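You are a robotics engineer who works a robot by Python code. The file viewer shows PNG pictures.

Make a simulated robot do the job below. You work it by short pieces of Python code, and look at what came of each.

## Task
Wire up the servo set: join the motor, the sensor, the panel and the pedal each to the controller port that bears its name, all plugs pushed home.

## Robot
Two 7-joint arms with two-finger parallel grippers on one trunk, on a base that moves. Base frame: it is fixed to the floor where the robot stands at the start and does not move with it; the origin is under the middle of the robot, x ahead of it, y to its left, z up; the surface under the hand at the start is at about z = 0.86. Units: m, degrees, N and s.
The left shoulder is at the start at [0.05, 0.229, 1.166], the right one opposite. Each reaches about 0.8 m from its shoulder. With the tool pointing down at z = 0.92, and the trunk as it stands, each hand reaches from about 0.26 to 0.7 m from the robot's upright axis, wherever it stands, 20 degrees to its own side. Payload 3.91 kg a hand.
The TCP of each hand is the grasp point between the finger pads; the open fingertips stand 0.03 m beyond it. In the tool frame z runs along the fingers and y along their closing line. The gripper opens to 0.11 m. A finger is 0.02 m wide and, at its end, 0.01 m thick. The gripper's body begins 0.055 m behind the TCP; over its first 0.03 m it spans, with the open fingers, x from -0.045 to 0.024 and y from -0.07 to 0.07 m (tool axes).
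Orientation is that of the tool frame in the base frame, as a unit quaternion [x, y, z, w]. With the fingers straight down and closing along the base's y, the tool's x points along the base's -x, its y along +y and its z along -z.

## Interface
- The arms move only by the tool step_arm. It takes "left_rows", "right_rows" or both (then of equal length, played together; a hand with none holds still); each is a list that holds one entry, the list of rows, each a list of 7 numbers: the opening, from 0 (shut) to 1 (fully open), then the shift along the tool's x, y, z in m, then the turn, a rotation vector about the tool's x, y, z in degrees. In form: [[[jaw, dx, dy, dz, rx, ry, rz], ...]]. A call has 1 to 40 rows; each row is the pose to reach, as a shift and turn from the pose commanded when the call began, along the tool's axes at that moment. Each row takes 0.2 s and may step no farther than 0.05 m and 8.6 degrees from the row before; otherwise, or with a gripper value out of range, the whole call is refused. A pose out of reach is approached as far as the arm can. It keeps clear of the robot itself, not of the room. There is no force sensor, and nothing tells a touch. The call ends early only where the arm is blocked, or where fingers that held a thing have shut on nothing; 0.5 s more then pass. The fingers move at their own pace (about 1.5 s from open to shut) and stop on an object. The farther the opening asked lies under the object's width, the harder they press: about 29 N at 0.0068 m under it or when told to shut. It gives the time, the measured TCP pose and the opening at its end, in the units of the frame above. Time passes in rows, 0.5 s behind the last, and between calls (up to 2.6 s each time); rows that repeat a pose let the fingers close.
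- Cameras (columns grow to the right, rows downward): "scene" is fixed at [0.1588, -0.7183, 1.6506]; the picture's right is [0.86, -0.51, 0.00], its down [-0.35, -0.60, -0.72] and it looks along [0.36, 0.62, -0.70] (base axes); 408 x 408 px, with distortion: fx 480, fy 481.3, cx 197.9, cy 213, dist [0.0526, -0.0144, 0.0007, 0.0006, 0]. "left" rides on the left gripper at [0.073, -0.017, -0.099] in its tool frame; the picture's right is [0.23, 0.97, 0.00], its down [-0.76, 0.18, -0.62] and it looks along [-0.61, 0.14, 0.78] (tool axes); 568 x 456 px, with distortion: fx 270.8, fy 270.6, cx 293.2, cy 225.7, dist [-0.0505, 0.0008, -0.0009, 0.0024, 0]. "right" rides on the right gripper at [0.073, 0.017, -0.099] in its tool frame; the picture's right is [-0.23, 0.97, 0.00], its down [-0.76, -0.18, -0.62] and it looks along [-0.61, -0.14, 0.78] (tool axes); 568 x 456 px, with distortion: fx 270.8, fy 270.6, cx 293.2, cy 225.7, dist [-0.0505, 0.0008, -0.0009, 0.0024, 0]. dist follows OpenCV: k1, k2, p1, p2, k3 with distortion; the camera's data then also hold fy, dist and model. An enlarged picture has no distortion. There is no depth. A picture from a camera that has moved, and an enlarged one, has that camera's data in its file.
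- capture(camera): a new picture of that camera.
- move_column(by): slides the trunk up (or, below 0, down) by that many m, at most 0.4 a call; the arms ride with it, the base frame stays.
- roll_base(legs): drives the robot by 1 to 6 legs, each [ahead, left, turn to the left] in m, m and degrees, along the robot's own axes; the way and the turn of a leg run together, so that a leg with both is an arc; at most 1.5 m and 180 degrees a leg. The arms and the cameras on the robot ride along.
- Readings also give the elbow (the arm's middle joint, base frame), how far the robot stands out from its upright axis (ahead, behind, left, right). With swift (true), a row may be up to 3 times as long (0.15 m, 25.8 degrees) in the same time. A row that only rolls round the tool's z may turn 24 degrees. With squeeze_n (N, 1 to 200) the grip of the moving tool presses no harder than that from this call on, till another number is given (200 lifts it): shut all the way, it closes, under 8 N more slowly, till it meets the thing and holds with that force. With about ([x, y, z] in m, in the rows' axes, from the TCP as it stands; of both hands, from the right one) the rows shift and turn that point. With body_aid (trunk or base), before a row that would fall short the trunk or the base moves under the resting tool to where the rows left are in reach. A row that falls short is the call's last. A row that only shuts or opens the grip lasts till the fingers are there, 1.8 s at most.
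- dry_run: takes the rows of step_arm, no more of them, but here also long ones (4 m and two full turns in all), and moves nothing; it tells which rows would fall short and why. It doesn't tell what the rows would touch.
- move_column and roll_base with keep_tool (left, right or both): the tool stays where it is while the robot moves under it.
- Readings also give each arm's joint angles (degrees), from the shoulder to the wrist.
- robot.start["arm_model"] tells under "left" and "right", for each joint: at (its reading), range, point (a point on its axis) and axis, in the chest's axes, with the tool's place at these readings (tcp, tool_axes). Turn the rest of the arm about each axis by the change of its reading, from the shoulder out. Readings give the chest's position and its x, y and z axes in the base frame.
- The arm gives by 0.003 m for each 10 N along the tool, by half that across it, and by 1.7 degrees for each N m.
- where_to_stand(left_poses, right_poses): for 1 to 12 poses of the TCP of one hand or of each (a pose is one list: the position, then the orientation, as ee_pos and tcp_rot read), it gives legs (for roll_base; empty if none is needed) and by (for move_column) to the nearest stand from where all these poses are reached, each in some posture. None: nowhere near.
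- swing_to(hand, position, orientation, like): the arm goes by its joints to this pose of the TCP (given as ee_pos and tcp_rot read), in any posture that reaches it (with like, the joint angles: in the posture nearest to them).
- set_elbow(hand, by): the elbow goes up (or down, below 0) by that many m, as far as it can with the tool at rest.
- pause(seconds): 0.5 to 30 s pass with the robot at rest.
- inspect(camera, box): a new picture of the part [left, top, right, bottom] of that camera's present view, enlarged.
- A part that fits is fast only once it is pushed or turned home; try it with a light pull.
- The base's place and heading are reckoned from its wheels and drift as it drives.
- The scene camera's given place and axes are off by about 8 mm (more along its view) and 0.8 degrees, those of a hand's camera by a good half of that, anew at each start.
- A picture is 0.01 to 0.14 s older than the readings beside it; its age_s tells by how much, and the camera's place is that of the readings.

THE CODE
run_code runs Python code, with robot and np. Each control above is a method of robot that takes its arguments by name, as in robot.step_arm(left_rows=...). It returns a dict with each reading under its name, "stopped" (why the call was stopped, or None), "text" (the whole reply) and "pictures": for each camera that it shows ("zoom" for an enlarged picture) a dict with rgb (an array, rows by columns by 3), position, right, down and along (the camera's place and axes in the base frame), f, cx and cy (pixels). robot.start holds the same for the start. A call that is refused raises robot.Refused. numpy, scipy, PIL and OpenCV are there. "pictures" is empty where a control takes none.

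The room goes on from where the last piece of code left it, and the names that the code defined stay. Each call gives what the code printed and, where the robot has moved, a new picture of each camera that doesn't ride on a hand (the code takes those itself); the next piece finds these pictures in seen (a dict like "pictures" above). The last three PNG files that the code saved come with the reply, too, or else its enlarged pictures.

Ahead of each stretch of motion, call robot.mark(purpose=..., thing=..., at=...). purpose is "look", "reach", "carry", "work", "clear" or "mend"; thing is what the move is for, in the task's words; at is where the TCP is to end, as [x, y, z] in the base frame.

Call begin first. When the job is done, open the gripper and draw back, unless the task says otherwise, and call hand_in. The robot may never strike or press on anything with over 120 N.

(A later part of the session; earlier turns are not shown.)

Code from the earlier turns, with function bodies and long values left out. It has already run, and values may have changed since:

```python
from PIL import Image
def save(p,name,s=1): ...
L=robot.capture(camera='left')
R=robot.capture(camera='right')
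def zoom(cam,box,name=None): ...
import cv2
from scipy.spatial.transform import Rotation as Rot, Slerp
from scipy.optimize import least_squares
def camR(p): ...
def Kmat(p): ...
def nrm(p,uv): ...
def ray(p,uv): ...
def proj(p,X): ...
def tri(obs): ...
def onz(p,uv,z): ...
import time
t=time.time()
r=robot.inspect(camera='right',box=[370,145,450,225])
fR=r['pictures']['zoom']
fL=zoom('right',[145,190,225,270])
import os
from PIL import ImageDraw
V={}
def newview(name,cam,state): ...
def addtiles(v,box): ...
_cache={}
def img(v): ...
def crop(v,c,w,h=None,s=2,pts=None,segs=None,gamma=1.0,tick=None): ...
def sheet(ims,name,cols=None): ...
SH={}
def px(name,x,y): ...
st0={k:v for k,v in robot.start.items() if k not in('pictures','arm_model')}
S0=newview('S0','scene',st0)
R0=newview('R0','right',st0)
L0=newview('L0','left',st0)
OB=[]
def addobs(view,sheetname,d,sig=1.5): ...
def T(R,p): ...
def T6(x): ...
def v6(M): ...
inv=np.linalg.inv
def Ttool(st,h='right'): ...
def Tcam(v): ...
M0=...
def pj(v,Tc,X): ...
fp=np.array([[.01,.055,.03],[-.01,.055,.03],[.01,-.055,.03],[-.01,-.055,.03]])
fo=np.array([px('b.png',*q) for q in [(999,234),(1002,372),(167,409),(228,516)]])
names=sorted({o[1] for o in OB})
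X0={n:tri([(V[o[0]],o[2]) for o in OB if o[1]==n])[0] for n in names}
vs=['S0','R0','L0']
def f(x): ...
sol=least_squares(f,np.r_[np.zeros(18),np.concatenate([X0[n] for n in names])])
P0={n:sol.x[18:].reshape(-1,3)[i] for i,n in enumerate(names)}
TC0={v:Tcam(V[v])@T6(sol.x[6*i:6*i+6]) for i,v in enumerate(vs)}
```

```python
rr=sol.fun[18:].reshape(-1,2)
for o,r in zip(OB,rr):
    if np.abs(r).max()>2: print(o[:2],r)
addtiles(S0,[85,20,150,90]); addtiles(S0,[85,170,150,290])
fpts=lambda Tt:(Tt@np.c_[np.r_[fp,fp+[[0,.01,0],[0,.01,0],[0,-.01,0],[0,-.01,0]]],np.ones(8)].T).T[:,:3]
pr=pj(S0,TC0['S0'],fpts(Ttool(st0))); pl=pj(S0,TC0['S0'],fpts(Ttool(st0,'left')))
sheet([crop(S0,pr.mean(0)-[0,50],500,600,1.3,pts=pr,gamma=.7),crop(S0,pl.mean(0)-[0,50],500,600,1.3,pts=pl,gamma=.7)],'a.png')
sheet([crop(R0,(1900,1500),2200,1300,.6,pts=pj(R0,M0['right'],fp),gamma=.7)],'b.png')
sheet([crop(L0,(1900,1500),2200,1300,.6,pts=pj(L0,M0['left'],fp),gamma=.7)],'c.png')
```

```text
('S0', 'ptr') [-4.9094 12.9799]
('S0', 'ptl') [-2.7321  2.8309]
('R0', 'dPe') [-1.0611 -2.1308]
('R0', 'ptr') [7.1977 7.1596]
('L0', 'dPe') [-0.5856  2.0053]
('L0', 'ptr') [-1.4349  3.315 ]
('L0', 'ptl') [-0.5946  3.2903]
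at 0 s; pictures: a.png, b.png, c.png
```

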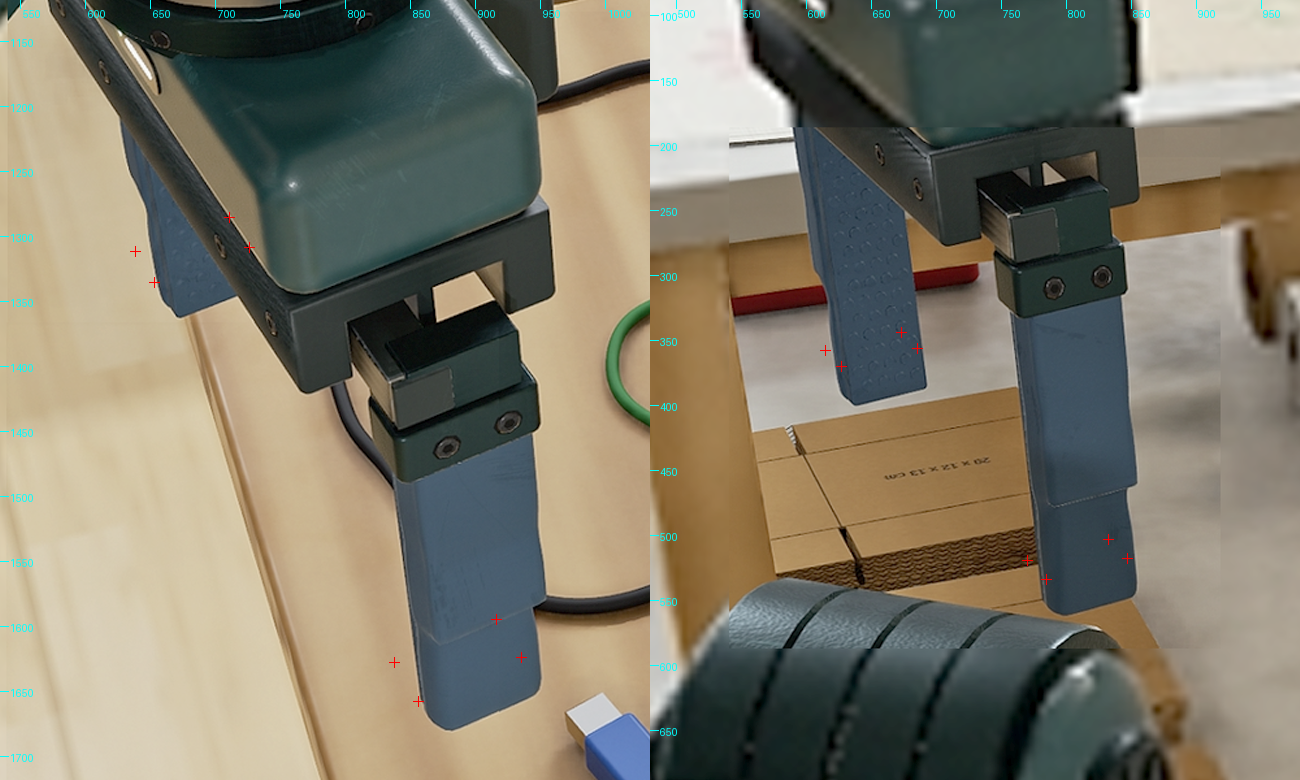

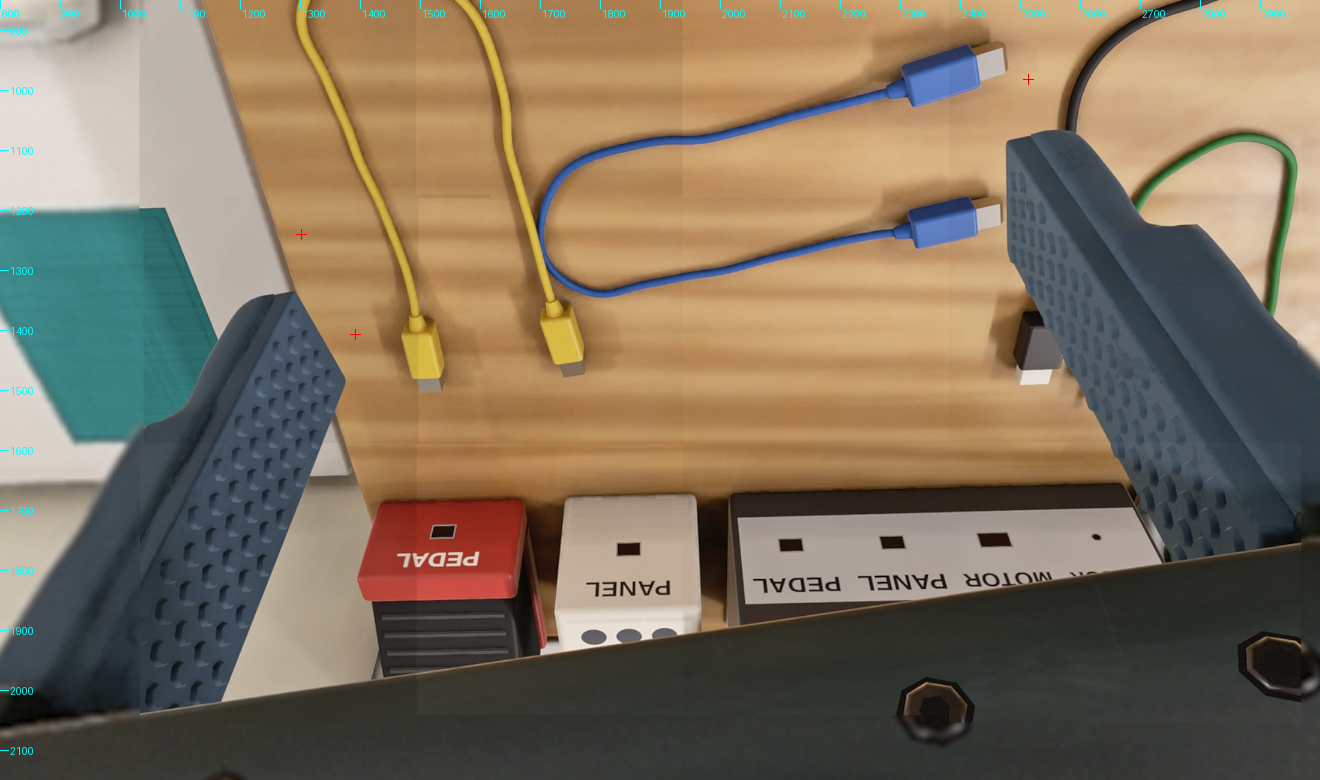

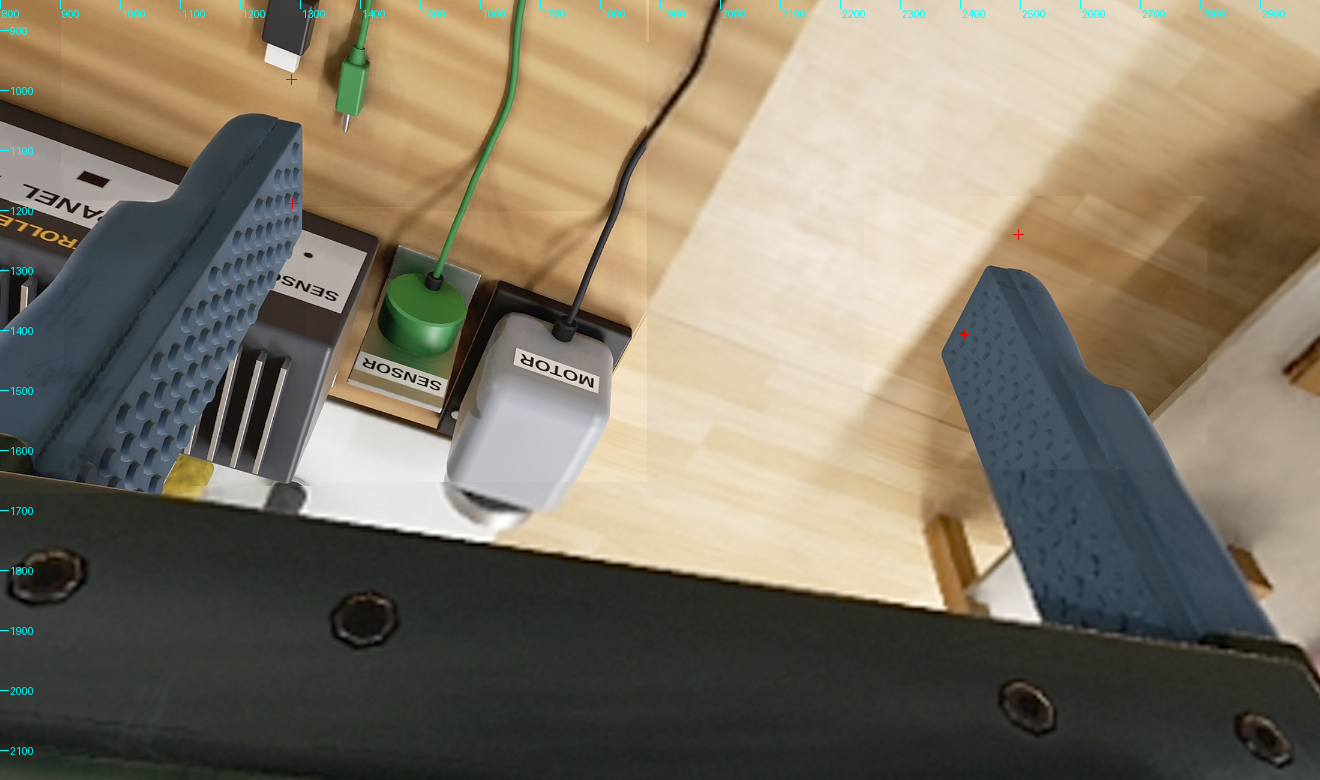

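```python
PAR={}   # name -> array
BLK={}   # name -> (param names, fn, robust)
def solve(free=None,blocks=None,iters=12,verbose=False):
    global COV,IDX
    bl=[b for b in (blocks or BLK)]
    if free is None: free=sorted({p for b in bl for p in BLK[b][0]})
    bl=[b for b in bl if any(p in free for p in BLK[b][0])]
    IDX={};n=0
    for p in free: IDX[p]=np.arange(n,n+len(PAR[p]));n+=len(PAR[p])
    for it in range(iters):
        H=np.zeros((n,n));g=np.zeros(n);cost=0
        for b in bl:
            ps,fn,rob=BLK[b]; a=[PAR[p] for p in ps]; r=np.ravel(fn(*a))
            if len(r)==0: continue
            w=1/np.sqrt(1+(r/2.5)**2) if rob else np.ones_like(r)
            J=[];ii=[]
            for k,p in enumerate(ps):
                if p not in IDX: continue
                for j in range(len(a[k])):
                    a2=list(a);a2[k]=a[k].copy();a2[k][j]+=1e-6
                    J.append((np.ravel(fn(*a2))-r)/1e-6*w);ii.append(IDX[p][j])
            J=np.array(J);H[np.ix_(ii,ii)]+=J@J.T;g[ii]+=J@(r*w);cost+=((r*w)**2).sum()
        dx=-np.linalg.solve(H+np.eye(n)*1e-2,g)
        for p in free: PAR[p]=PAR[p]+dx[IDX[p]]
        if verbose: print(it,cost,np.abs(dx).max())
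        if np.abs(dx).max()<1e-5: break
    COV=np.linalg.inv(H+np.eye(n)*1e-2); return cost
def sd(p): return np.sqrt(np.diag(COV)[IDX[p]])
def res(b): return np.ravel(BLK[b][1](*[PAR[p] for p in BLK[b][0]]))
def prior(p,x,s,init=True):
    x=np.array(x,float);s=np.array(s,float)
    if init or p not in PAR: PAR[p]=x.copy()
    BLK['prior:'+p]=([p],lambda a:(a-x)/s,False)
def T6(x):
    M=np.eye(4);M[:3,:3]=cv2.Rodrigues(np.array(x[3:6],float))[0];M[:3,3]=x[:3];return M
rad=np.radians
M0={'right':Tcam(dict(right=[-0.2260,0.9741,0],down=[-0.7626,-0.1770,-0.622],along=[-0.606,-0.1406,0.783],position=[0.073,0.017,-0.099])),
    'left':Tcam(dict(right=[0.2260,0.9741,0],down=[-0.7626,0.1770,-0.622],along=[-0.606,0.1406,0.783],position=[0.073,-0.017,-0.099]))}
prior('m_right',np.zeros(6),[.003,.003,.004]+[rad(.35)]*3)
prior('m_left',np.zeros(6),[.003,.003,.004]+[rad(.35)]*3)
prior('m_scene',np.zeros(6),[.006,.006,.009]+[rad(.6)]*3)
PAR['none']=np.zeros(0)
def regview(v,tp=None):
    if v['cam']=='scene':
        Ts=Tcam(V['S0']); v['pp']=['m_scene','none']; v['Tf']=lambda m,t:Ts@T6(m)
    else:
        h=v['cam'];Ta=Ttool(v['state'],h);Tb=Tcam(v)@inv(M0[h])
        d=v6(inv(Ta)@Tb); v['d']=d; Tt=Ta@T6(d/2); v['Tt']=Tt
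        n='t_'+v['name']; prior(n,np.zeros(6),[.0007]*3+[rad(.08)]*3)
        v['pp']=['m_'+h,n]; v['Tf']=lambda m,t:Tt@T6(t)@M0[h]@T6(m)
def TC(v): return v['Tf'](*[PAR[p] for p in v['pp']])
def TT(v): return v['Tt']@T6(PAR[v['pp'][1]])
def PJ(v,X): return pj(v,TC(v),X)
def obspt(v,n,uv,s=1.5):
    uv=np.array(uv,float)
    BLK[f"pt:{v['name']}:{n}"]=(v['pp']+['p_'+n],lambda m,t,X:(pj(v,v['Tf'](m,t),X)[0]-uv)/s,True)
for v in (S0,R0,L0): regview(v)
print(R0['d'],L0['d'])
for n in names: PAR['p_'+n]=P0[n].copy()
for v,n,uv,s in OB:
    if (v,n) not in [('S0','ptr'),('S0','ptl')]: obspt(V[v],n,uv,s)
prior('fing',[.01,-.01,.03,.055,.063,.002],[.005,.005,.003,.0005,.002,.002])  # x near, x far, z tip, y inner, y outer, corner rounding
def obsfin(h,key,uv,ix,sy,s=3):
    vv=R0
    BLK['fin:'+h+key]=(['m_'+h,'fing'],lambda m,F:(pj(vv,M0[h]@T6(m),[F[ix],sy*F[3],F[2]])[0]-uv)/s,True)
for k,(q,ix,sy) in enumerate([((1006,140),0,1),((1008,260),1,1),((296,291),0,-1),((346,381),1,-1)]): obsfin('right',str(k),px('b.png',*q),ix,sy)
for k,(q,ix,sy) in enumerate([((301,123),0,-1),((302,238),1,-1),((990,265),0,1),((941,353),1,1)]): obsfin('left',str(k),px('c.png',*q),ix,sy)
def obsfinS(vh,key,uv,ix,sy,outer,s=2):
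    def fn(ms,t,F):
        X=np.array([F[ix]-(F[5]*(1-2*ix) if outer else 0),sy*F[4 if outer else 3],F[2],1])
        return (pj(S0,S0['Tf'](ms,None),(vh['Tt']@T6(t)@X)[:3])[0]-uv)/s
    BLK['finS:'+vh['name']+key]=(['m_scene',vh['pp'][1],'fing'],fn,True)
obsfinS(L0,'0',px('a.png',855,406),0,1,False);obsfinS(L0,'1',px('a.png',928,389),1,1,False);obsfinS(R0,'0',px('a.png',178,319),0,1,False)
obsfinS(L0,'2',px('a.png',1057,616),0,-1,True,5);obsfinS(L0,'3',px('a.png',1137,598),1,-1,True,5)
obsfinS(R0,'2',px('a.png',441,733),0,-1,True,5);obsfinS(R0,'3',px('a.png',542,695),1,-1,True,5)
def level(ns,s): BLK['level:'+ns[0]]=(['p_'+n for n in ns],lambda *X:(np.array([x[2] for x in X])-np.mean([x[2] for x in X]))/s,False)
level(['cS','cM','cPa','cPe'],.0001);level(['b%d'%i for i in range(6)]+['s%d'%i for i in range(4)],.0002);level(['pbl','pbr'],.0001)
level(['B1a','B1b','B2a','B2b','Y1a','Y1b','Y2a','Y2b'],.0015)
print(solve())
for p in ['m_right','m_left','m_scene','fing','t_R0','t_L0']: print(p,PAR[p],sd(p))
for n in names: print(n,PAR['p_'+n],sd('p_'+n))
for b in BLK:
    if np.abs(res(b)).max()>1.8: print(b,res(b))
```

```text
[ 0.0028  0.0004  0.0002 -0.0011 -0.0005  0.0003] [ 0.0005 -0.0005  0.0011 -0.0008  0.0005  0.0004]
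65.64707760824994
m_right [ 0.0024 -0.0046 -0.0005 -0.0024  0.0029  0.0072] [0.0007 0.0017 0.0021 0.0034 0.0027 0.0018]
m_left [ 0.0009  0.0001 -0.0062  0.0004 -0.0011  0.0025] [0.0006 0.0017 0.0021 0.0032 0.0026 0.0018]
m_scene [ 0.0087 -0.0002  0.0069  0.0114  0.0015 -0.0009] [0.0027 0.0023 0.0031 0.0025 0.0031 0.0022]
fing [ 0.0054 -0.0143  0.0296  0.0551  0.0642  0.0003] [0.0019 0.002  0.0019 0.0003 0.001  0.0006]
t_R0 [-0.0003  0.      0.     -0.0006 -0.0004  0.0008] [0.0006 0.0007 0.0006 0.0013 0.0014 0.0013]
t_L0 [ 0.0004  0.     -0.0001  0.0002  0.0001 -0.0001] [0.0006 0.0007 0.0006 0.0013 0.0014 0.0013]
B1a [ 0.4172 -0.1418  0.8739] [0.0024 0.0009 0.0026]
B1b [ 0.4279 -0.1408  0.8741] [0.0024 0.0009 0.0026]
B2a [ 0.4925 -0.1442  0.8737] [0.0025 0.0009 0.0026]
B2b [ 0.5033 -0.1438  0.8742] [0.0025 0.0009 0.0026]
Ka [ 0.6091 -0.1206  0.875 ] [0.0027 0.001  0.0028]
Kb [ 0.6067 -0.1355  0.8749] [0.0027 0.001  0.0028]
Y1a [ 0.5456 -0.3603  0.8728] [0.0026 0.0013 0.0027]
Y1b [ 0.5456 -0.3717  0.8731] [0.0026 0.0013 0.0027]
Y2a [ 0.5385 -0.4385  0.8736] [0.0026 0.0015 0.0027]
Y2b [ 0.5368 -0.4497  0.8745] [0.0026 0.0016 0.0028]
b0 [ 0.6735 -0.3481  0.951 ] [0.0027 0.0013 0.0027]
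b1 [ 0.6696 -0.3672  0.951 ] [0.0027 0.0013 0.0027]
b2 [ 0.6655 -0.3861  0.951 ] [0.0027 0.0014 0.0027]
b3 [ 0.6926 -0.3521  0.951 ] [0.0028 0.0013 0.0027]
b4 [ 0.6884 -0.3711  0.951 ] [0.0028 0.0014 0.0027]
b5 [ 0.6844 -0.3902  0.951 ] [0.0027 0.0014 0.0027]
cM [ 0.6899 -0.1599  0.9086] [0.0028 0.0011 0.0027]
cPa [ 0.6782 -0.216   0.9086] [0.0028 0.0011 0.0027]
cPe [ 0.6667 -0.2724  0.9086] [0.0027 0.0012 0.0027]
cS [ 0.7011 -0.1036  0.9086] [0.0028 0.0011 0.0027]
dPa [ 0.6482 -0.3626  0.9082] [0.0027 0.0014 0.0028]
dPe [ 0.6266 -0.4692  0.8907] [0.0028 0.0017 0.0028]
gt [ 0.6405 -0.0941  0.8696] [0.0028 0.0011 0.0029]
pbl [ 0.7068 -0.0765  0.8867] [0.0029 0.0012 0.0028]
pbr [ 0.6615 -0.3002  0.8867] [0.0028 0.0013 0.0028]
ptl [ 0.7071 -0.076   0.9479] [6.109  1.8309 7.7025]
ptr [ 0.6612 -0.3003  0.9477] [0.0027 0.0012 0.0027]
s0 [ 0.7091 -0.3473  0.951 ] [0.0028 0.0013 0.0027]
s1 [ 0.7356 -0.3526  0.951 ] [0.0029 0.0014 0.0027]
s2 [ 0.7238 -0.4066  0.951 ] [0.0029 0.0015 0.0027]
s3 [ 0.698  -0.4013  0.951 ] [0.0028 0.0015 0.0027]
pt:S0:Y2b [-0.716   2.0368]
pt:R0:Y1b [2.289  0.9308]
pt:L0:pbl [-2.5033  1.8412]
fin:right1 [-0.2109 -2.9154]
at 0 s; pictures: none, as the robot has not moved
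```

```python
P=lambda n:PAR['p_'+n]
cs=[P('gt')+[-.025,.003,0],(P('Ka')+P('Kb'))/2+[-.022,.003,-.004],(P('B2a')+P('B2b'))/2+[0,-.022,-.004],(P('Y1a')+P('Y1b'))/2+[-.022,0,-.004]]
sheet([crop(v,PJ(v,c)[0],220,220,2,gamma=.7) for v in (S0,L0,R0) for c in cs],'a.png',4)
sheet([crop(v,PJ(v,P(n))[0],80,70,3,gamma=.7) for v in (S0,L0,R0) for n in ['cS','cM','cPa','cPe','dPa','dPe']],'b.png',6)
```

```text
at 0 s; pictures: a.png, b.png
```

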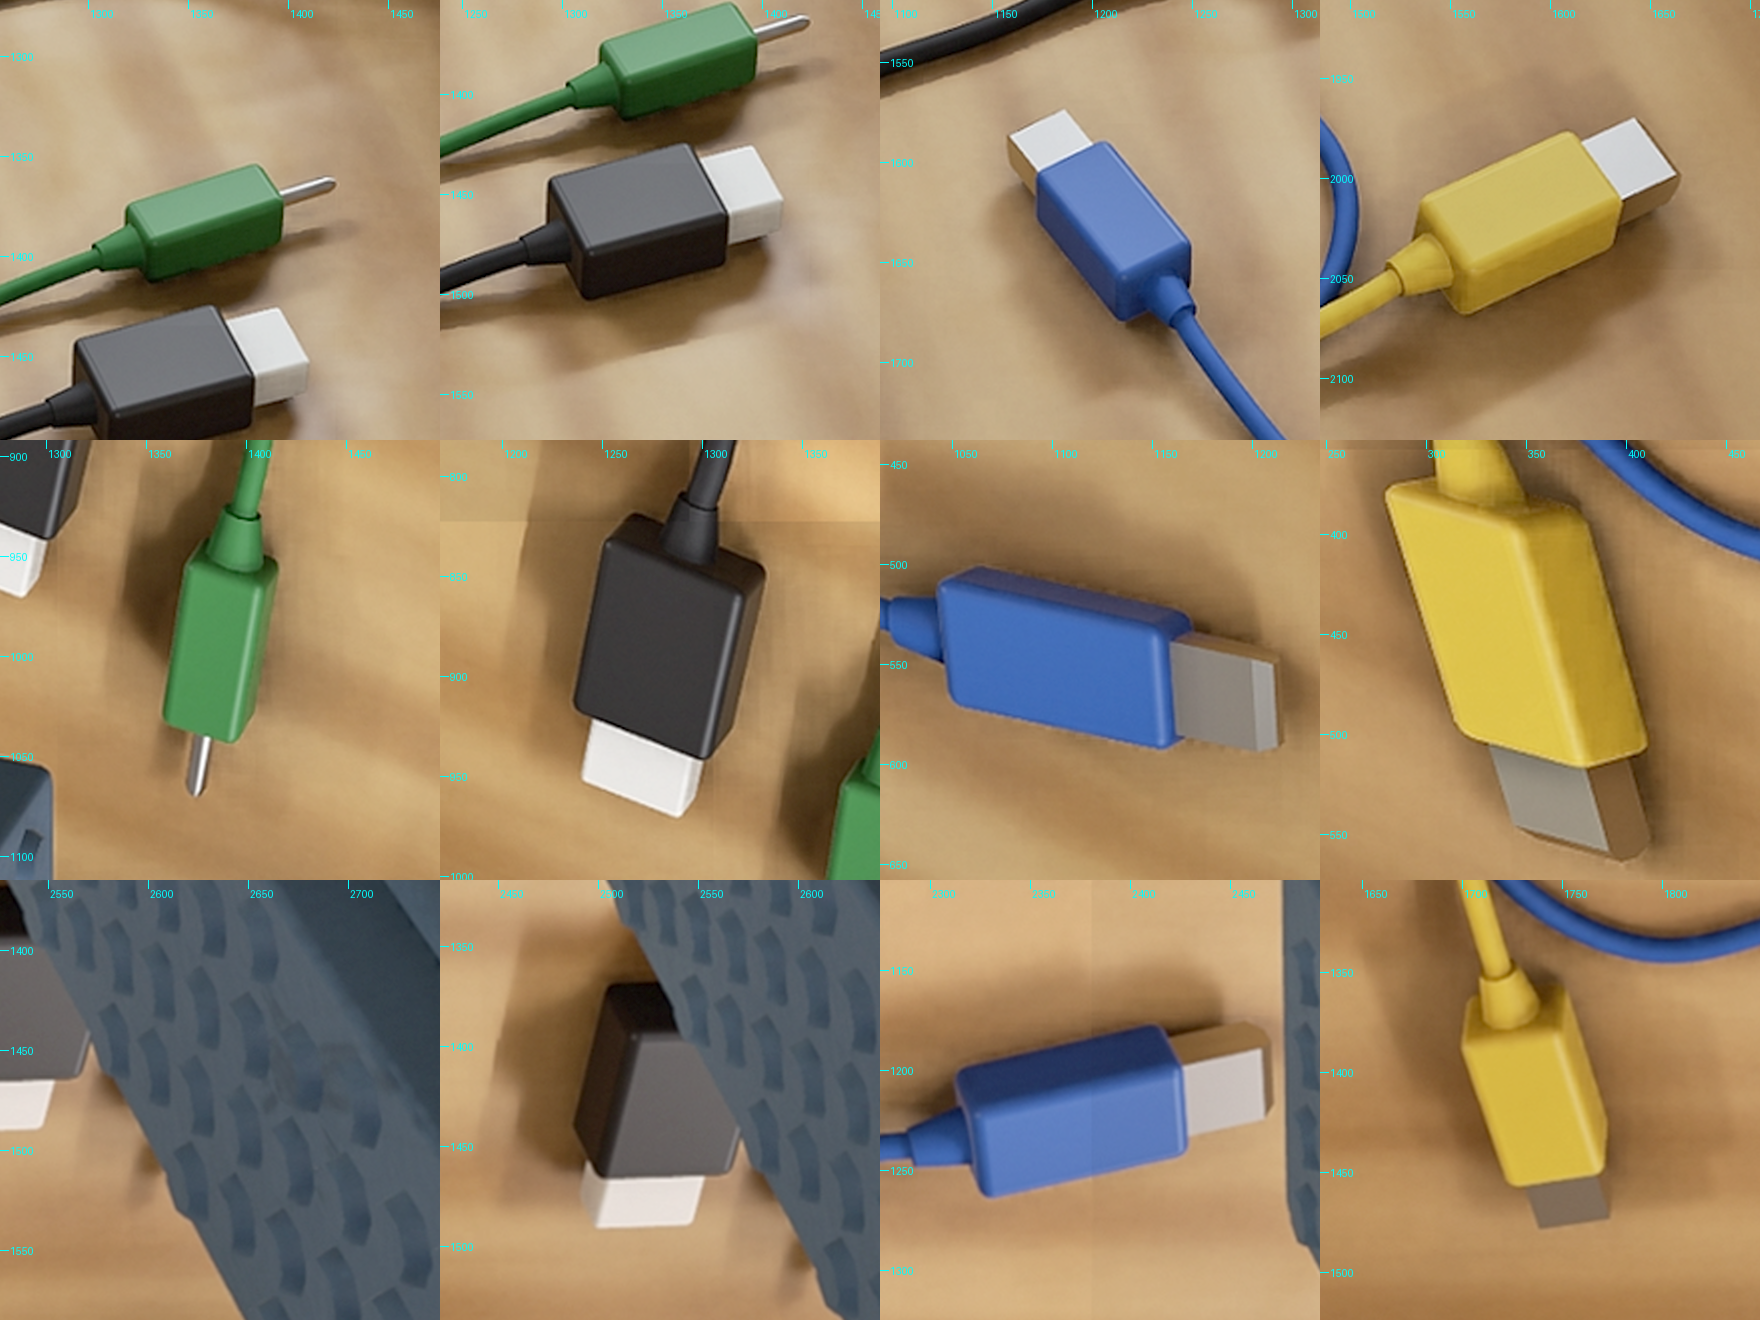

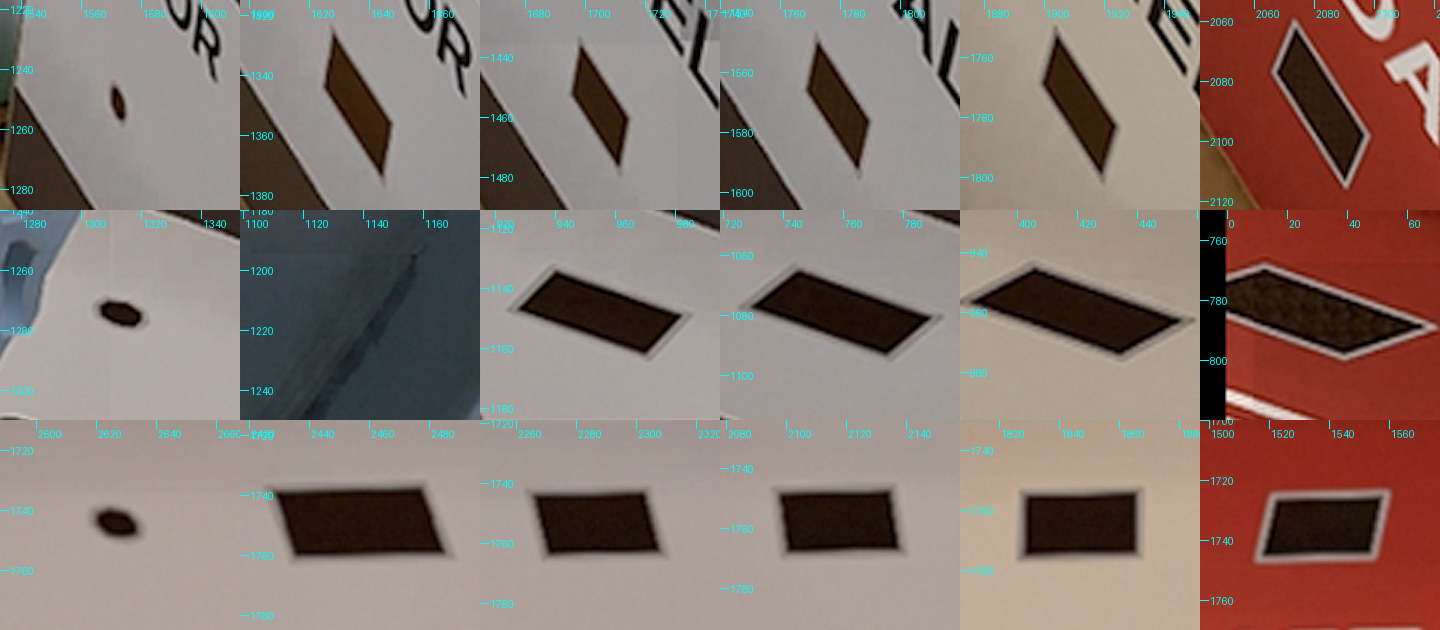

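```python
from scipy.ndimage import map_coordinates, gaussian_filter1d
def samp(im,Q):
    sh=Q.shape[:-1];Q=Q.reshape(-1,2).astype(np.float32)
    x0,y0=np.maximum(np.floor(Q.min(0)).astype(int)-2,0);x1,y1=np.ceil(Q.max(0)).astype(int)+3
    sub=im[y0:y1,x0:x1].astype(np.float32)
    if sub.size==0: return np.zeros(sh+(3,))
    return np.stack([map_coordinates(sub[...,c],[Q[:,1]-y0,Q[:,0]-x0],order=1,mode='nearest') for c in range(3)],-1).reshape(sh+(3,))
def findedge(im,p,t,rng,half=2,mode='rgb',sign=0):
    n=np.array([-t[1],t[0]]); s=np.arange(-rng-3,rng+3.01,.25); a=np.arange(-half,half+.1,1.)
    I=samp(im,p+s[:,None,None]*n+a[None,:,None]*t).mean(1)
    if mode=='chroma': I=np.c_[300*(I+8)/(I+8).sum(1,keepdims=True),I.mean(1)*.25]
    G=gaussian_filter1d(I,3.5,axis=0,order=1)*4
    g=np.linalg.norm(G,axis=1) if not sign else np.maximum(G.sum(1)*sign,0)
    k=np.where((g[1:-1]>g[:-2])&(g[1:-1]>=g[2:])&(np.abs(s[1:-1])<=rng))[0]+1
    if len(k)==0: return None
    k=k[np.argmax(g[k]*np.exp(-.5*(s[k]/(rng*1.0))**2))]
    if g[k]<3: return None
    d=.5*(g[k-1]-g[k+1])/(g[k-1]-2*g[k]+g[k+1]-1e-9)
    return p+(s[k]+d*.25)*n
def linedist(A,B,Q):
    t=B-A;t/=np.linalg.norm(t,axis=1,keepdims=True)+1e-12; d=Q-A
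    return d[:,1]*t[:,0]-d[:,0]*t[:,1]
def Rz(a): c,s=np.cos(a),np.sin(a); return np.array([[c,-s,0],[s,c,0],[0,0,1.]])
def Ry(a): c,s=np.cos(a),np.sin(a); return np.array([[c,0,s],[0,1,0],[-s,0,c]])
def ap(M,X): return np.asarray(X)@M[:3,:3].T+M[:3,3]
# ---- ports
PORT={'cS':('yaw_c','sz_S'),'cM':('yaw_c','sz_M'),'cPa':('yaw_c','sz_cPa'),'cPe':('yaw_c','sz_cPe'),'dPa':('yaw_a','sz_dPa'),'dPe':('yaw_e','sz_dPe')}
for y in ('yaw_c','yaw_a','yaw_e'): prior(y,[rad(-11.5)],[rad(3)])
for n,(y,s) in PORT.items(): prior(s,{'cS':[.004,.004],'cM':[.018,.010]}.get(n,[.013,.009]),[.002,.002])
def portsegs(n,X,yaw,sz):
    if n=='cS':
        a=np.linspace(0,2*np.pi,13); C=np.c_[0*a,np.cos(a)*sz[0]/2,np.sin(a)*sz[1]/2]
    else: C=np.array([[0,1,1],[0,-1,1],[0,-1,-1],[0,1,-1],[0,1,1]])*[0,sz[0]/2,sz[1]/2]
    C=C@Rz(yaw[0]).T+X; return C[:-1],C[1:]
def measport(v,n,rng=3,shift=(0,0)):
    ps=['p_'+n]+list(PORT[n]); A,B=portsegs(n,*[PAR[p] for p in ps]); a,b=PJ(v,A)+shift,PJ(v,B)+shift; c=a.mean(0); ids=[];Q=[]
    for i in range(len(a)):
        Ln=np.linalg.norm(b[i]-a[i]);t=(b[i]-a[i])/Ln; sg=np.sign(np.dot([-t[1],t[0]],(a[i]+b[i])/2-c))
        for u in ([.5] if n=='cS' else np.linspace(.25,.75,4)):
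            q=findedge(img(v),a[i]+u*(b[i]-a[i]),t,rng,half=max(1,int(Ln/12)),sign=sg)
            if q is not None and q[0]>3: ids.append(i);Q.append(q)
    ids=np.array(ids,int);Q=np.array(Q).reshape(-1,2)
    def fn(m,t,X,yaw,sz):
        Tc=v['Tf'](m,t);A,B=portsegs(n,X,yaw,sz);return linedist(pj(v,Tc,A)[ids],pj(v,Tc,B)[ids],Q)/.7
    BLK[f"port:{v['name']}:{n}"]=(v['pp']+ps,fn,True); BLK.pop(f"pt:{v['name']}:{n}",None)
cn=['cS','cM','cPa','cPe','pbl','pbr','ptr','ptl']
BLK['plane_c']=(['yaw_c']+['p_'+n for n in cn],lambda y,*X:(lambda d:(d-d[:4].mean())/np.r_[[.00005]*4,[.0005]*4])(np.array(X)@Rz(y[0])[:,0]),False)
# ---- plugs: geometry g = lb,wb,hb,r,lt,wt,ht,cl,cw
prior('g_B',[.032,.016,.014,.0015,.012,.012,.008,.0015,.0013],[.003,.002,.002,.0003,.002,.002,.002,.0005,.0005])
prior('g_Y',PAR['g_B'],[.003,.002,.002,.0003,.002,.002,.002,.0005,.0005])
prior('g_K',[.030,.022,.015,.0015,.012,.017,.009,.0015,.0013],[.003,.002,.002,.0003,.002,.002,.002,.0005,.0005])
prior('g_G',[.028,.012,.012,.0015,.014,.0035,.0035,.0015,.0013],[.003,.002,.002,.0003,.002,.001,.001,.0005,.0005])
E3=np.eye(3)
def plugsegs(g,c,jack):
    lb,wb,hb,r,lt,wt,ht,cl,cw=g; A=[];B=[];vis=[];kind=[]
    ctr=np.array([-lb/2,0,0]);hf=np.array([lb,wb,hb])/2-r
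    for e in range(3):
        i,j=[k for k in range(3) if k!=e]
        for si in (-1,1):
            for sj in (-1,1):
                m=ctr+E3[i]*si*hf[i]+E3[j]*sj*hf[j]; v=c-m
                o=np.zeros(3);o[i]=abs(v[j])*si;o[j]=abs(v[i])*sj;o*=r/np.hypot(v[i],v[j])
                A.append(m+o-E3[e]*hf[e]);B.append(m+o+E3[e]*hf[e]);vis.append(v[i]*si*v[j]*sj<0);kind.append('b')
    if jack:
        o=np.array([0,-c[2],c[1]]);o*=wt/2/np.linalg.norm(o)
        for s in (-1,1): A.append(s*o);B.append(s*o+[lt-.0025,0,0]);vis.append(True);kind.append('t')
        e=np.array([lt-.001,0,0]);v=c-e;w=np.cross(o,v);w*=np.sign(w[0])*.001/np.linalg.norm(w)
        A.append(e+w-o*.15);B.append(e+w+o*.15);vis.append(True);kind.append('e')
    else:
        cs=[(1,1),(-1,1),(-1,-1),(1,-1)]
        p0=[np.array([0,a*wt/2,b*ht/2]) for a,b in cs];p1=[p+[lt-cl,0,0] for p in p0];p2=[np.array([lt,a*(wt/2-cw),b*(ht/2-cw)]) for a,b in cs]
        ns=[E3[2],-E3[1],-E3[2],E3[1]]
        fs=[ns[k]@(c-p0[k])>0 for k in range(4)]; fc=[(ns[k]*cl+E3[0]*cw)@(c-p1[k])>0 for k in range(4)]; fe=c[0]>lt
        for k in range(4):
            A.append(p0[k]);B.append(p1[k]);vis.append(fs[k] or fs[k-1]);kind.append('t')
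            A.append(p1[k]);B.append(p1[(k+1)%4]);vis.append(fs[k] or fc[k]);kind.append('t')
            A.append(p2[k]);B.append(p2[(k+1)%4]);vis.append(fe or fc[k]);kind.append('c')
            A.append(p1[k]);B.append(p2[k]);vis.append(fc[k]!=fc[k-1]);kind.append('c')
    return np.array(A),np.array(B),np.array(vis),kind
def hitbox(X,c,lo,hi):
    d=c-X;d=np.where(np.abs(d)<1e-12,1e-12,d);t0=(np.array(lo)-X)/d;t1=(np.array(hi)-X)/d
    a=np.minimum(t0,t1).max();b=np.maximum(t0,t1).min();return b>max(a,0) and a<1
def fingerocc(v,Xw):
    st=v['state'];out=False
    for h in ('right','left'):
        Ti=inv(TT(v) if v['cam']==h else Ttool(st,h));X=ap(Ti,Xw);c=ap(Ti,TC(v)[:3,3]);w=st[h+'_grip_width']/2;F=PAR['fing'];mg=.0008 if v['cam']==h else .002
        out|=hitbox(X,c,[F[1]-mg,w-mg/2,-.06],[F[0]+mg,w+.014,F[2]+mg]) or hitbox(X,c,[F[1]-mg,-w-.014,-.06],[F[0]+mg,-w+mg/2,F[2]+mg]) or hitbox(X,c,[-.035,-.07,-.1],[.02,.07,-.056])
    return out
PL={}  # pose name -> dict(g, T0, hand view or None)
def newplug(n,g,T0,sp=.01,sr=(10,10,20),inhand=False):
    PL[n]=dict(g='g_'+g,T0=T0,inhand=inhand); prior('q_'+n,np.zeros(6),list(np.ones(3)*sp)+list(rad(sr)))
def TP(n): return PL[n]['T0']@T6(PAR['q_'+n])
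def TPw(n,v):
    if not PL[n]['inhand']: return TP(n)
    return TT(v.get('hv',v))@TP(n)
def measplug(v,n,rng=4,skip=(),sig=1.0):
    d=PL[n];g=PAR[d['g']];jack=d['g']=='g_G';Tw=TPw(n,v);c=ap(inv(Tw),TC(v)[:3,3])
    A,B,vis,kind=plugsegs(g,c,jack);a,b=PJ(v,ap(Tw,A)),PJ(v,ap(Tw,B));ids=[];Q=[]
    lb,wb,hb,r,lt,wt,ht,cl,cw=g; scale=v['f']/np.linalg.norm(c)
    for i in np.where(vis)[0]:
        if i in skip or kind[i] in skip or (kind[i]=='c' and scale<6000): continue
        Ln=np.linalg.norm(b[i]-a[i]);t=(b[i]-a[i])/Ln
        if Ln<6 and kind[i]!='e': continue
        k=int(np.clip(Ln/10,1,8))
        for u in (np.arange(k)+.7)/(k+.4):
            X=A[i]+u*(B[i]-A[i])
            if kind[i]!='b' and hitbox(X,c,[-lb,-wb/2,-hb/2],[.0003,wb/2,hb/2]): continue
            if kind[i]=='b' and (hitbox(X,c,[-lb-.009,-.0048,-.0048],[-lb,.0048,.0048]) or hitbox(X,c,[-lb-.04,-.003,-.003],[-lb,.003,.003]) or hitbox(X,c,[0,-wt/2,-ht/2],[lt,wt/2,ht/2])): continue
            if kind[i]!='b' and X[0]>d.get('xmax',1): continue
            if fingerocc(v,ap(Tw,X)): continue
            q=findedge(img(v),PJ(v,ap(Tw,X))[0],t,rng,half=int(np.clip(Ln/k/3,1,6)),mode='chroma' if (kind[i]=='b' and d['g'] in('g_B','g_G','g_Y')) else 'rgb')
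            if q is not None and q[0]>3: ids.append(i);Q.append(q)
    ids=np.array(ids,int);Q=np.array(Q).reshape(-1,2); v.setdefault('Q',{})[n]=Q
    hv=v.get('hv',v); w=np.array([.5 if kind[i]=='e' else 1. for i in ids])*sig
    def fn(m,t,q,g,th=None):
        Tw=d['T0']@T6(q)
        if d['inhand']: Tw=hv['Tt']@T6(t if th is None else th)@Tw
        Tc=inv(Tw)@v['Tf'](m,t);A,B,_,_=plugsegs(g,Tc[:3,3],jack)
        return linedist(pj(v,Tc,A)[ids],pj(v,Tc,B)[ids],Q)/w
    BLK[f"plug:{v['name']}:{n}"]=(v['pp']+['q_'+n,d['g']]+([hv['pp'][1]] if d['inhand'] and hv is not v else []),fn,True)
def showplug(v,n,size=440,mm=.075,gamma=.7,over=True):
    d=PL[n];Tw=TPw(n,v);c=ap(inv(Tw),TC(v)[:3,3]);A,B,vis,kind=plugsegs(PAR[d['g']],c,d['g']=='g_G')
    a,b=PJ(v,ap(Tw,A[vis])),PJ(v,ap(Tw,B[vis]));al=np.r_[a,b];w=int(np.ptp(al,axis=0).max()*1.35)
    return crop(v,(al.max(0)+al.min(0))/2,w,w,size/w,segs=list(zip(a,b)) if over else None,gamma=gamma)
def fromtip(a,b,g):
    d=a-b;yaw=np.arctan2(d[1],d[0])-np.pi/2;R_=Rz(yaw);G=PAR['g_'+g];return T(R_,(a+b)/2-R_@[G[4]-G[7],0,G[6]/2])
for n,g in [('B1','B'),('B2','B'),('Y1','Y'),('Y2','Y'),('K','K')]: newplug(n,g,fromtip(P(n+'a'),P(n+'b'),g))
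gb=tri([(dict(S0,**dict(zip(['right','down','along','position'],TC(S0)[:3].T))),px('a.png',97,255)),(dict(L0,**dict(zip(['right','down','along','position'],TC(L0)[:3].T))),px('a.png',244,513))])[0]
dd=P('gt')-gb;print(gb,dd);Rg=Rz(np.arctan2(dd[1],dd[0]));newplug('G','G',T(Rg,P('gt')-Rg@[.014,0,0]))
vp={'S0':['B1','B2','Y1','Y2','K','G'],'L0':['B1','B2','Y1','Y2','K','G'],'R0':['B1','B2','Y1','Y2','K']}
for rng in (10,6,4):
    for vn,l in vp.items():
        for n in l: measplug(V[vn],n,rng)
    solve(free=['q_'+n for n in PL]+(['g_B','g_Y','g_K','g_G'] if rng<10 else []),iters=4)
for it in range(2):
    for v in (S0,R0,L0):
        for n in PORT:
            if (v['name'],n)!=('L0','cM'): measport(v,n)
        for n in vp[v['name']]: measplug(v,n,3)
    print(solve(iters=5))
def pose(M): return np.r_[M[:3,3]*1000,Rot.from_matrix(M[:3,:3]).as_euler('ZYX',degrees=True)].round(2)
for n in PL: print(n,pose(TP(n)))
for p in PAR:
    if p[:2] in('g_','sz','m_','fi'): print(p,PAR[p]*1000)
for y in ('yaw_c','yaw_a','yaw_e'): print(y,np.degrees(PAR[y]),np.degrees(sd(y)))
for n in PORT: print(n,P(n))
sheet([showplug(v,n,300) for v in (S0,L0,R0) for n in vp['S0']],'a.png',6)
```

```text
[ 0.5892 -0.088   0.8708] [ 0.0513 -0.0061 -0.0012]
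212.67599187706168
214.39044357428105
B1 [ 424.45 -152.35  868.83   95.49    0.46   -2.46]
B2 [ 498.95 -155.2   869.38   91.34    0.72   -0.89]
Y1 [ 534.65 -366.24  869.63   -3.24    1.59    0.42]
Y2 [ 527.22 -442.49  869.88  -11.74   -0.45    0.44]
K [ 597.39 -126.15  870.11  -11.11   -0.29   -0.87]
G [627.59 -92.59 868.64  -6.28   2.37   2.65]
m_right [ 2.6997 -4.3793 -0.9455 -1.9071  2.0315  7.1221]
m_left [ 0.6007 -0.1441 -7.0822 -1.9505  0.3976  2.6303]
m_scene [ 7.2611 -1.4721  6.9432  9.7418  3.6385 -1.5693]
fing [  4.998  -14.8612  30.204   55.5815  63.7595   0.387 ]
sz_S [4.7394 4.575 ]
sz_M [17.0296  9.9283]
sz_cPa [12.9415  9.0101]
sz_cPe [12.9323  8.9688]
sz_dPa [13.0067  9.0864]
sz_dPe [13.1193  8.512 ]
g_B [29.4323 15.6009 13.7815  1.5763 12.6782 11.6387  8.2764  1.4576  1.3   ]
g_Y [29.2149 15.6555 14.1831  1.5652 12.4227 11.7228  7.8911  1.4736  1.3   ]
g_K [29.4748 21.573  14.563   1.6196 13.1756 15.5405  8.4666  1.4265  1.3   ]
g_G [29.6934 12.2074 12.9286  1.4839 14.1145  1.4041  3.5     1.5     1.3   ]
yaw_c [-11.6249] [0.109]
yaw_a [-11.2278] [0.5563]
yaw_e [-14.1772] [0.5706]
cS [ 0.7024 -0.1035  0.9076]
cM [ 0.6908 -0.1599  0.9076]
cPa [ 0.6792 -0.2162  0.9076]
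cPe [ 0.6676 -0.2725  0.9076]
dPa [ 0.6489 -0.3629  0.9077]
dPe [ 0.6275 -0.4695  0.8904]
at 0 s; pictures: a.png
```

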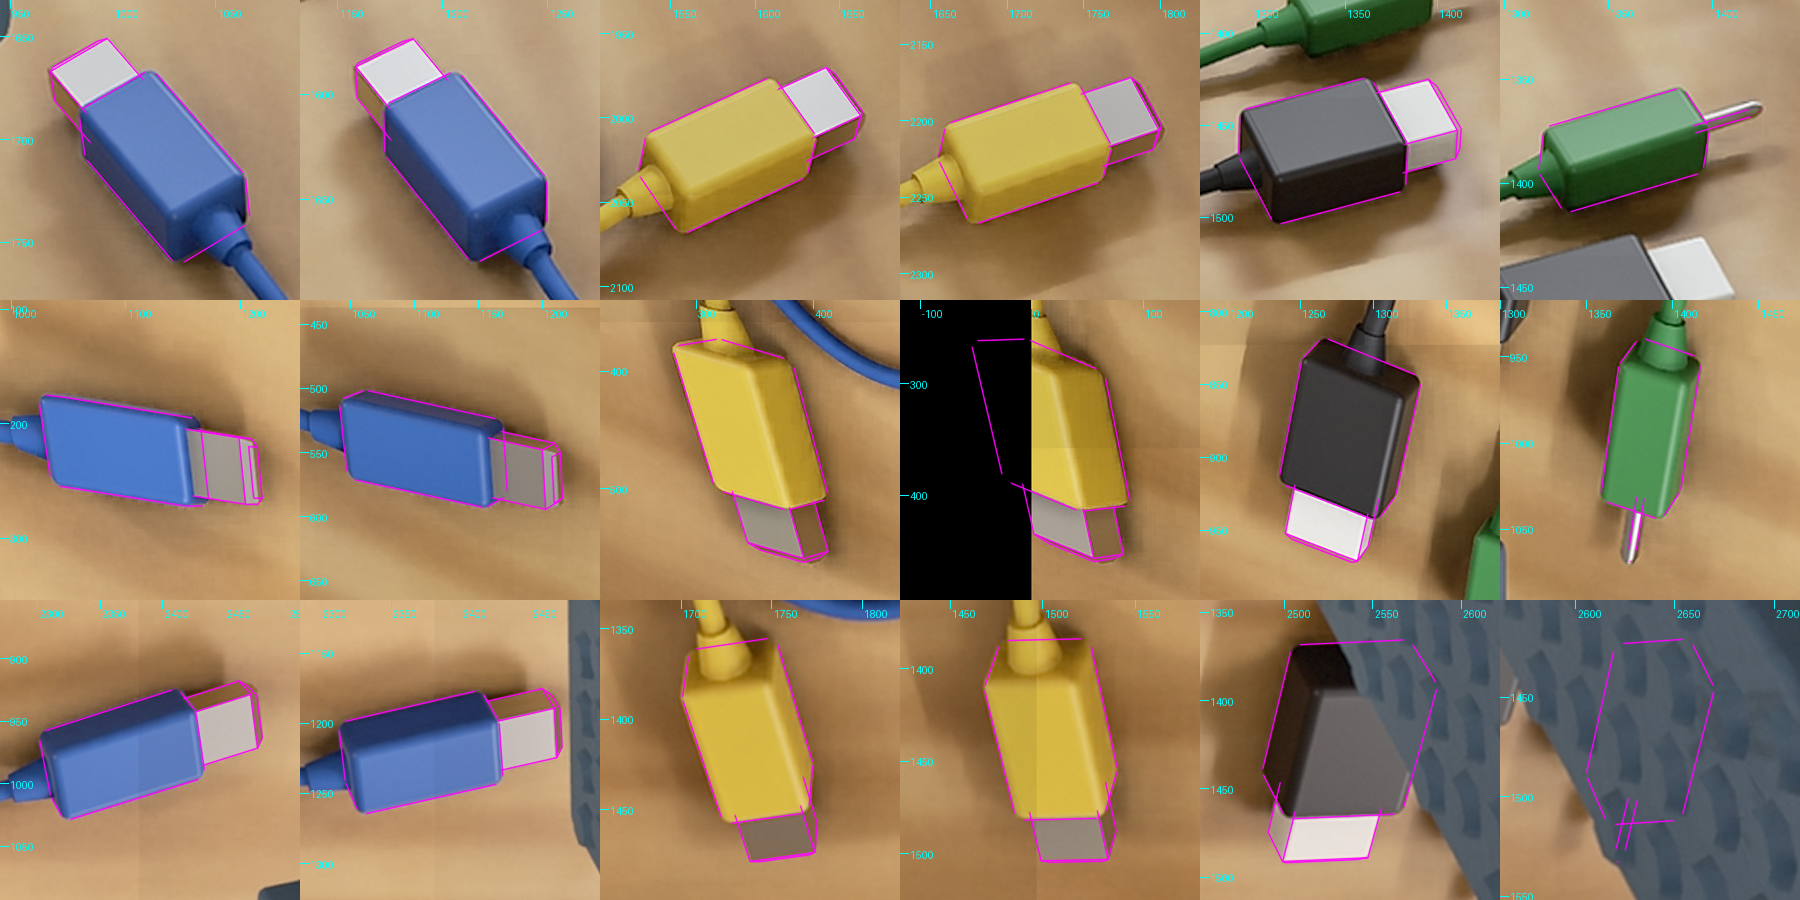

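```python
prior('g_G',PAR['g_G']*[1,1,1,1,1,0,1,1,1]+[0,0,0,0,0,.0035,0,0,0],[.003,.002,.002,.0003,.002,.00005,.001,.0005,.0005])
Tcmd=T(Rot.from_quat([0,1,0,0]).as_matrix(),[0.3152,-0.2706,1.1708])
def Tgrip(tilt,hb,back=.005,clear=.0015):
    t=rad(tilt);F=PAR['fing'];R_=np.array([[-np.cos(t),0,np.sin(t)],[0,1,0],[-np.sin(t),0,-np.cos(t)]])
    corner=np.array([-back-(F[0]-F[1])*np.cos(t),0,-hb/2+clear]); return T(R_,corner-R_@[F[0],0,F[2]])
def flat(M): return T(Rz(np.arctan2(M[1,0],M[0,0])),M[:3,3])
def Tport(n): return T(Rz(PAR[PORT[n][0]][0]),P(n))
def tr(x=0,y=0,z=0): return T(np.eye(3),[x,y,z])
def row(M,jaw,base=None):
    d=v6(inv(Tcmd if base is None else base)@M); return [float(jaw)]+[float(x) for x in d[:3]]+[float(x) for x in np.degrees(d[3:])]
AM=robot.start['arm_model']['right']
def fk(q,allp=False):
    M=np.eye(4);pts=[]
    for i in range(7):
        a=np.array(AM['axis'][i]);a=a/np.linalg.norm(a);p=np.array(AM['point'][i]);pts.append(ap(M,p))
        R_=cv2.Rodrigues(a*rad(q[i]-AM['at'][i]))[0];M=M@T(R_,p-R_@p)
    M=M@T(Rot.from_matrix(np.array(AM['tool_axes']).T).as_matrix(),AM['tcp'])
    return (M,np.array(pts)) if allp else M
for tilt in (15,20,25):
    G=Tgrip(tilt,.014)
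    print('tilt',tilt,[ (n,round(float(np.linalg.norm(ap(Tport(n)@G,[0,0,-.19])-[.05,-.229,1.166])),3)) for n in PORT])
    up=tr(z=.05)
    seq=[up@flat(TP('K'))@G,flat(TP('K'))@G,Tport('cM')@tr(-.03)@G,Tport('cM')@tr(.004)@G,up@flat(TP('G'))@G,flat(TP('G'))@G,Tport('cS')@tr(-.03)@G,Tport('cS')@tr(.004)@G]
    for a,b in [('B2','dPa'),('B1','cPa'),('Y1','cPe'),('Y2','dPe')]: seq+=[up@flat(TP(a))@G,flat(TP(a))@G,Tport(b)@tr(-.03)@G,Tport(b)@tr(.004)@G]
    r=robot.dry_run(right_rows=[[row(M,.3) for M in seq]]); print(r['text'])
print(r.keys())
```

```text
tilt 15 [('cS', 0.597), ('cM', 0.574), ('cPa', 0.557), ('cPe', 0.546), ('dPa', 0.54), ('dPe', 0.554)]
right hand would fall short: row 1, 2, 3, 4, 5, 6, 7, 8, 9, 10, 11, 12, 13, 14, 15, 16, 17, 19, 20, 21, 24 (row 1: joint 1, 2 at its end (1 is at the shoulder); short by 0.09 m and 4.0 degrees; another posture of the arm reaches the last pose; with body_aid the robot looks for a place from which the rows are in reach)
tilt 20 [('cS', 0.581), ('cM', 0.558), ('cPa', 0.541), ('cPe', 0.529), ('dPa', 0.522), ('dPe', 0.537)]
right hand would fall short: row 1, 2, 3, 4, 5, 6, 7, 8, 9, 10, 11, 13, 14, 15, 16, 17, 19, 20, 21 (row 1: joint 1, 2 at its end (1 is at the shoulder); short by 0.083 m and 5.0 degrees; another posture of the arm reaches the last pose; with body_aid the robot looks for a place from which the rows are in reach)
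tilt 25 [('cS', 0.566), ('cM', 0.543), ('cPa', 0.525), ('cPe', 0.513), ('dPa', 0.506), ('dPe', 0.522)]
right hand would fall short: row 1, 2, 3, 4, 5, 6, 7, 8, 9, 10, 11, 13, 14, 15, 16, 17, 19, 20 (row 1: joint 1, 2 at its end (1 is at the shoulder); short by 0.079 m and 5.0 degrees; another posture of the arm reaches the last pose; with body_aid the robot looks for a place from which the rows are in reach)
dict_keys(['stopped', 'text', 'right hand would fall short', 'pictures'])
at 0 s; pictures: scene
```

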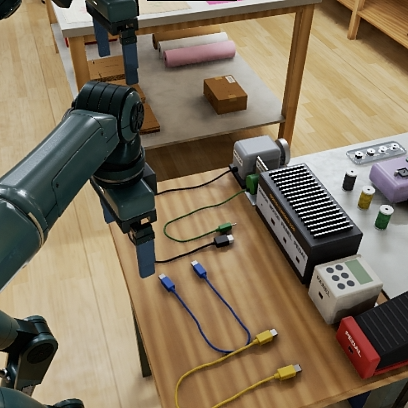

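```python
CH=np.array([0,0,1.1663]);RG=np.array(AM['range'])
def ik(M,q0,wq=1e-4,ez=None):
    def f(q):
        F,pts=fk(q,True);F=tr(*CH)@F;d=v6(inv(M)@F)
        return np.r_[d[:3]*100,d[3:]*30,(q-q0)*wq,[] if ez is None else [(pts[3,2]+CH[2]-ez)*2]]
    s=least_squares(f,np.clip(q0,RG[:,0]+1,RG[:,1]-1),bounds=(RG[:,0],RG[:,1]));return s.x,np.abs(s.fun[:6]).max()
TILT=22
GK=Tgrip(TILT,.0147);pre=tr(z=.10)@flat(TP('K'))@GK
q0=np.array(AM['at'])
for ez in (1.10,1.15,1.2,1.25,1.3):
    q,e=ik(pre,np.array([80,30,70,70,-60,70,-60.]),ez=ez)
    path=np.array([(tr(*CH)@fk(q0+(q-q0)*s))[:3,3] for s in np.linspace(0,1,6)])
    print(ez,q.round(0),round(e,4),fk(q,True)[1][3]+CH,path[1:-1].round(2).tolist())
rs=np.random.RandomState(0)
for k in range(12):
    q,e=ik(pre,rs.uniform(RG[:,0],RG[:,1]),ez=1.2)
    if e<.01: print(q.round(0),fk(q,True)[1][3]+CH)
```

```text
1.1 [ 115.  -23.  147.   57. -133.  -57.   -5.] 7.6996 [ 0.3195 -0.1179  1.2738] [[0.3, -0.33, 1.5], [-0.02, -0.64, 1.53], [0.02, -0.86, 1.08], [0.46, -0.63, 0.85]]
1.15 [ 115.  -23.  147.   57. -133.  -57.   -5.] 7.6994 [ 0.3195 -0.1179  1.2738] [[0.3, -0.33, 1.5], [-0.02, -0.64, 1.53], [0.02, -0.86, 1.08], [0.46, -0.63, 0.85]]
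1.2 [ 115.  -23.  147.   57. -133.  -57.   -5.] 7.6991 [ 0.3195 -0.1179  1.2739] [[0.3, -0.33, 1.5], [-0.02, -0.64, 1.53], [0.02, -0.86, 1.08], [0.46, -0.63, 0.85]]
1.25 [ 115.  -23.  147.   57. -133.  -57.   -5.] 7.6988 [ 0.3195 -0.1179  1.2739] [[0.3, -0.33, 1.5], [-0.02, -0.64, 1.53], [0.02, -0.86, 1.08], [0.46, -0.63, 0.85]]
1.3 [ 115.  -23.  147.   57. -133.  -57.   -5.] 7.6985 [ 0.3195 -0.1179  1.2739] [[0.3, -0.33, 1.5], [-0.02, -0.64, 1.53], [0.02, -0.86, 1.08], [0.46, -0.63, 0.85]]
[  98.   28. -100.   89. -104.   77. -105.] [ 0.3317 -0.3555  1.1999]
[  98.   28. -100.   89. -104.   77. -105.] [ 0.3317 -0.3555  1.2   ]
[  98.   28. -100.   89.   76.  -77.   75.] [ 0.3317 -0.3556  1.1999]
[  45.  -23.    2.   89.  -28. -111.    7.] [ 0.2663 -0.1084  0.9787]
[  98.   28. -100.   89. -104.   77. -105.] [ 0.3317 -0.3555  1.1999]
[  45.  -23.    2.   89.  -28. -111.    7.] [ 0.2663 -0.1084  0.9787]
[  98.   28. -100.   89. -104.   77. -105.] [ 0.3317 -0.3555  1.1999]
[  98.   28. -100.   89.   76.  -77.   75.] [ 0.3317 -0.3556  1.1999]
at 0 s; pictures: none, as the robot has not moved
```

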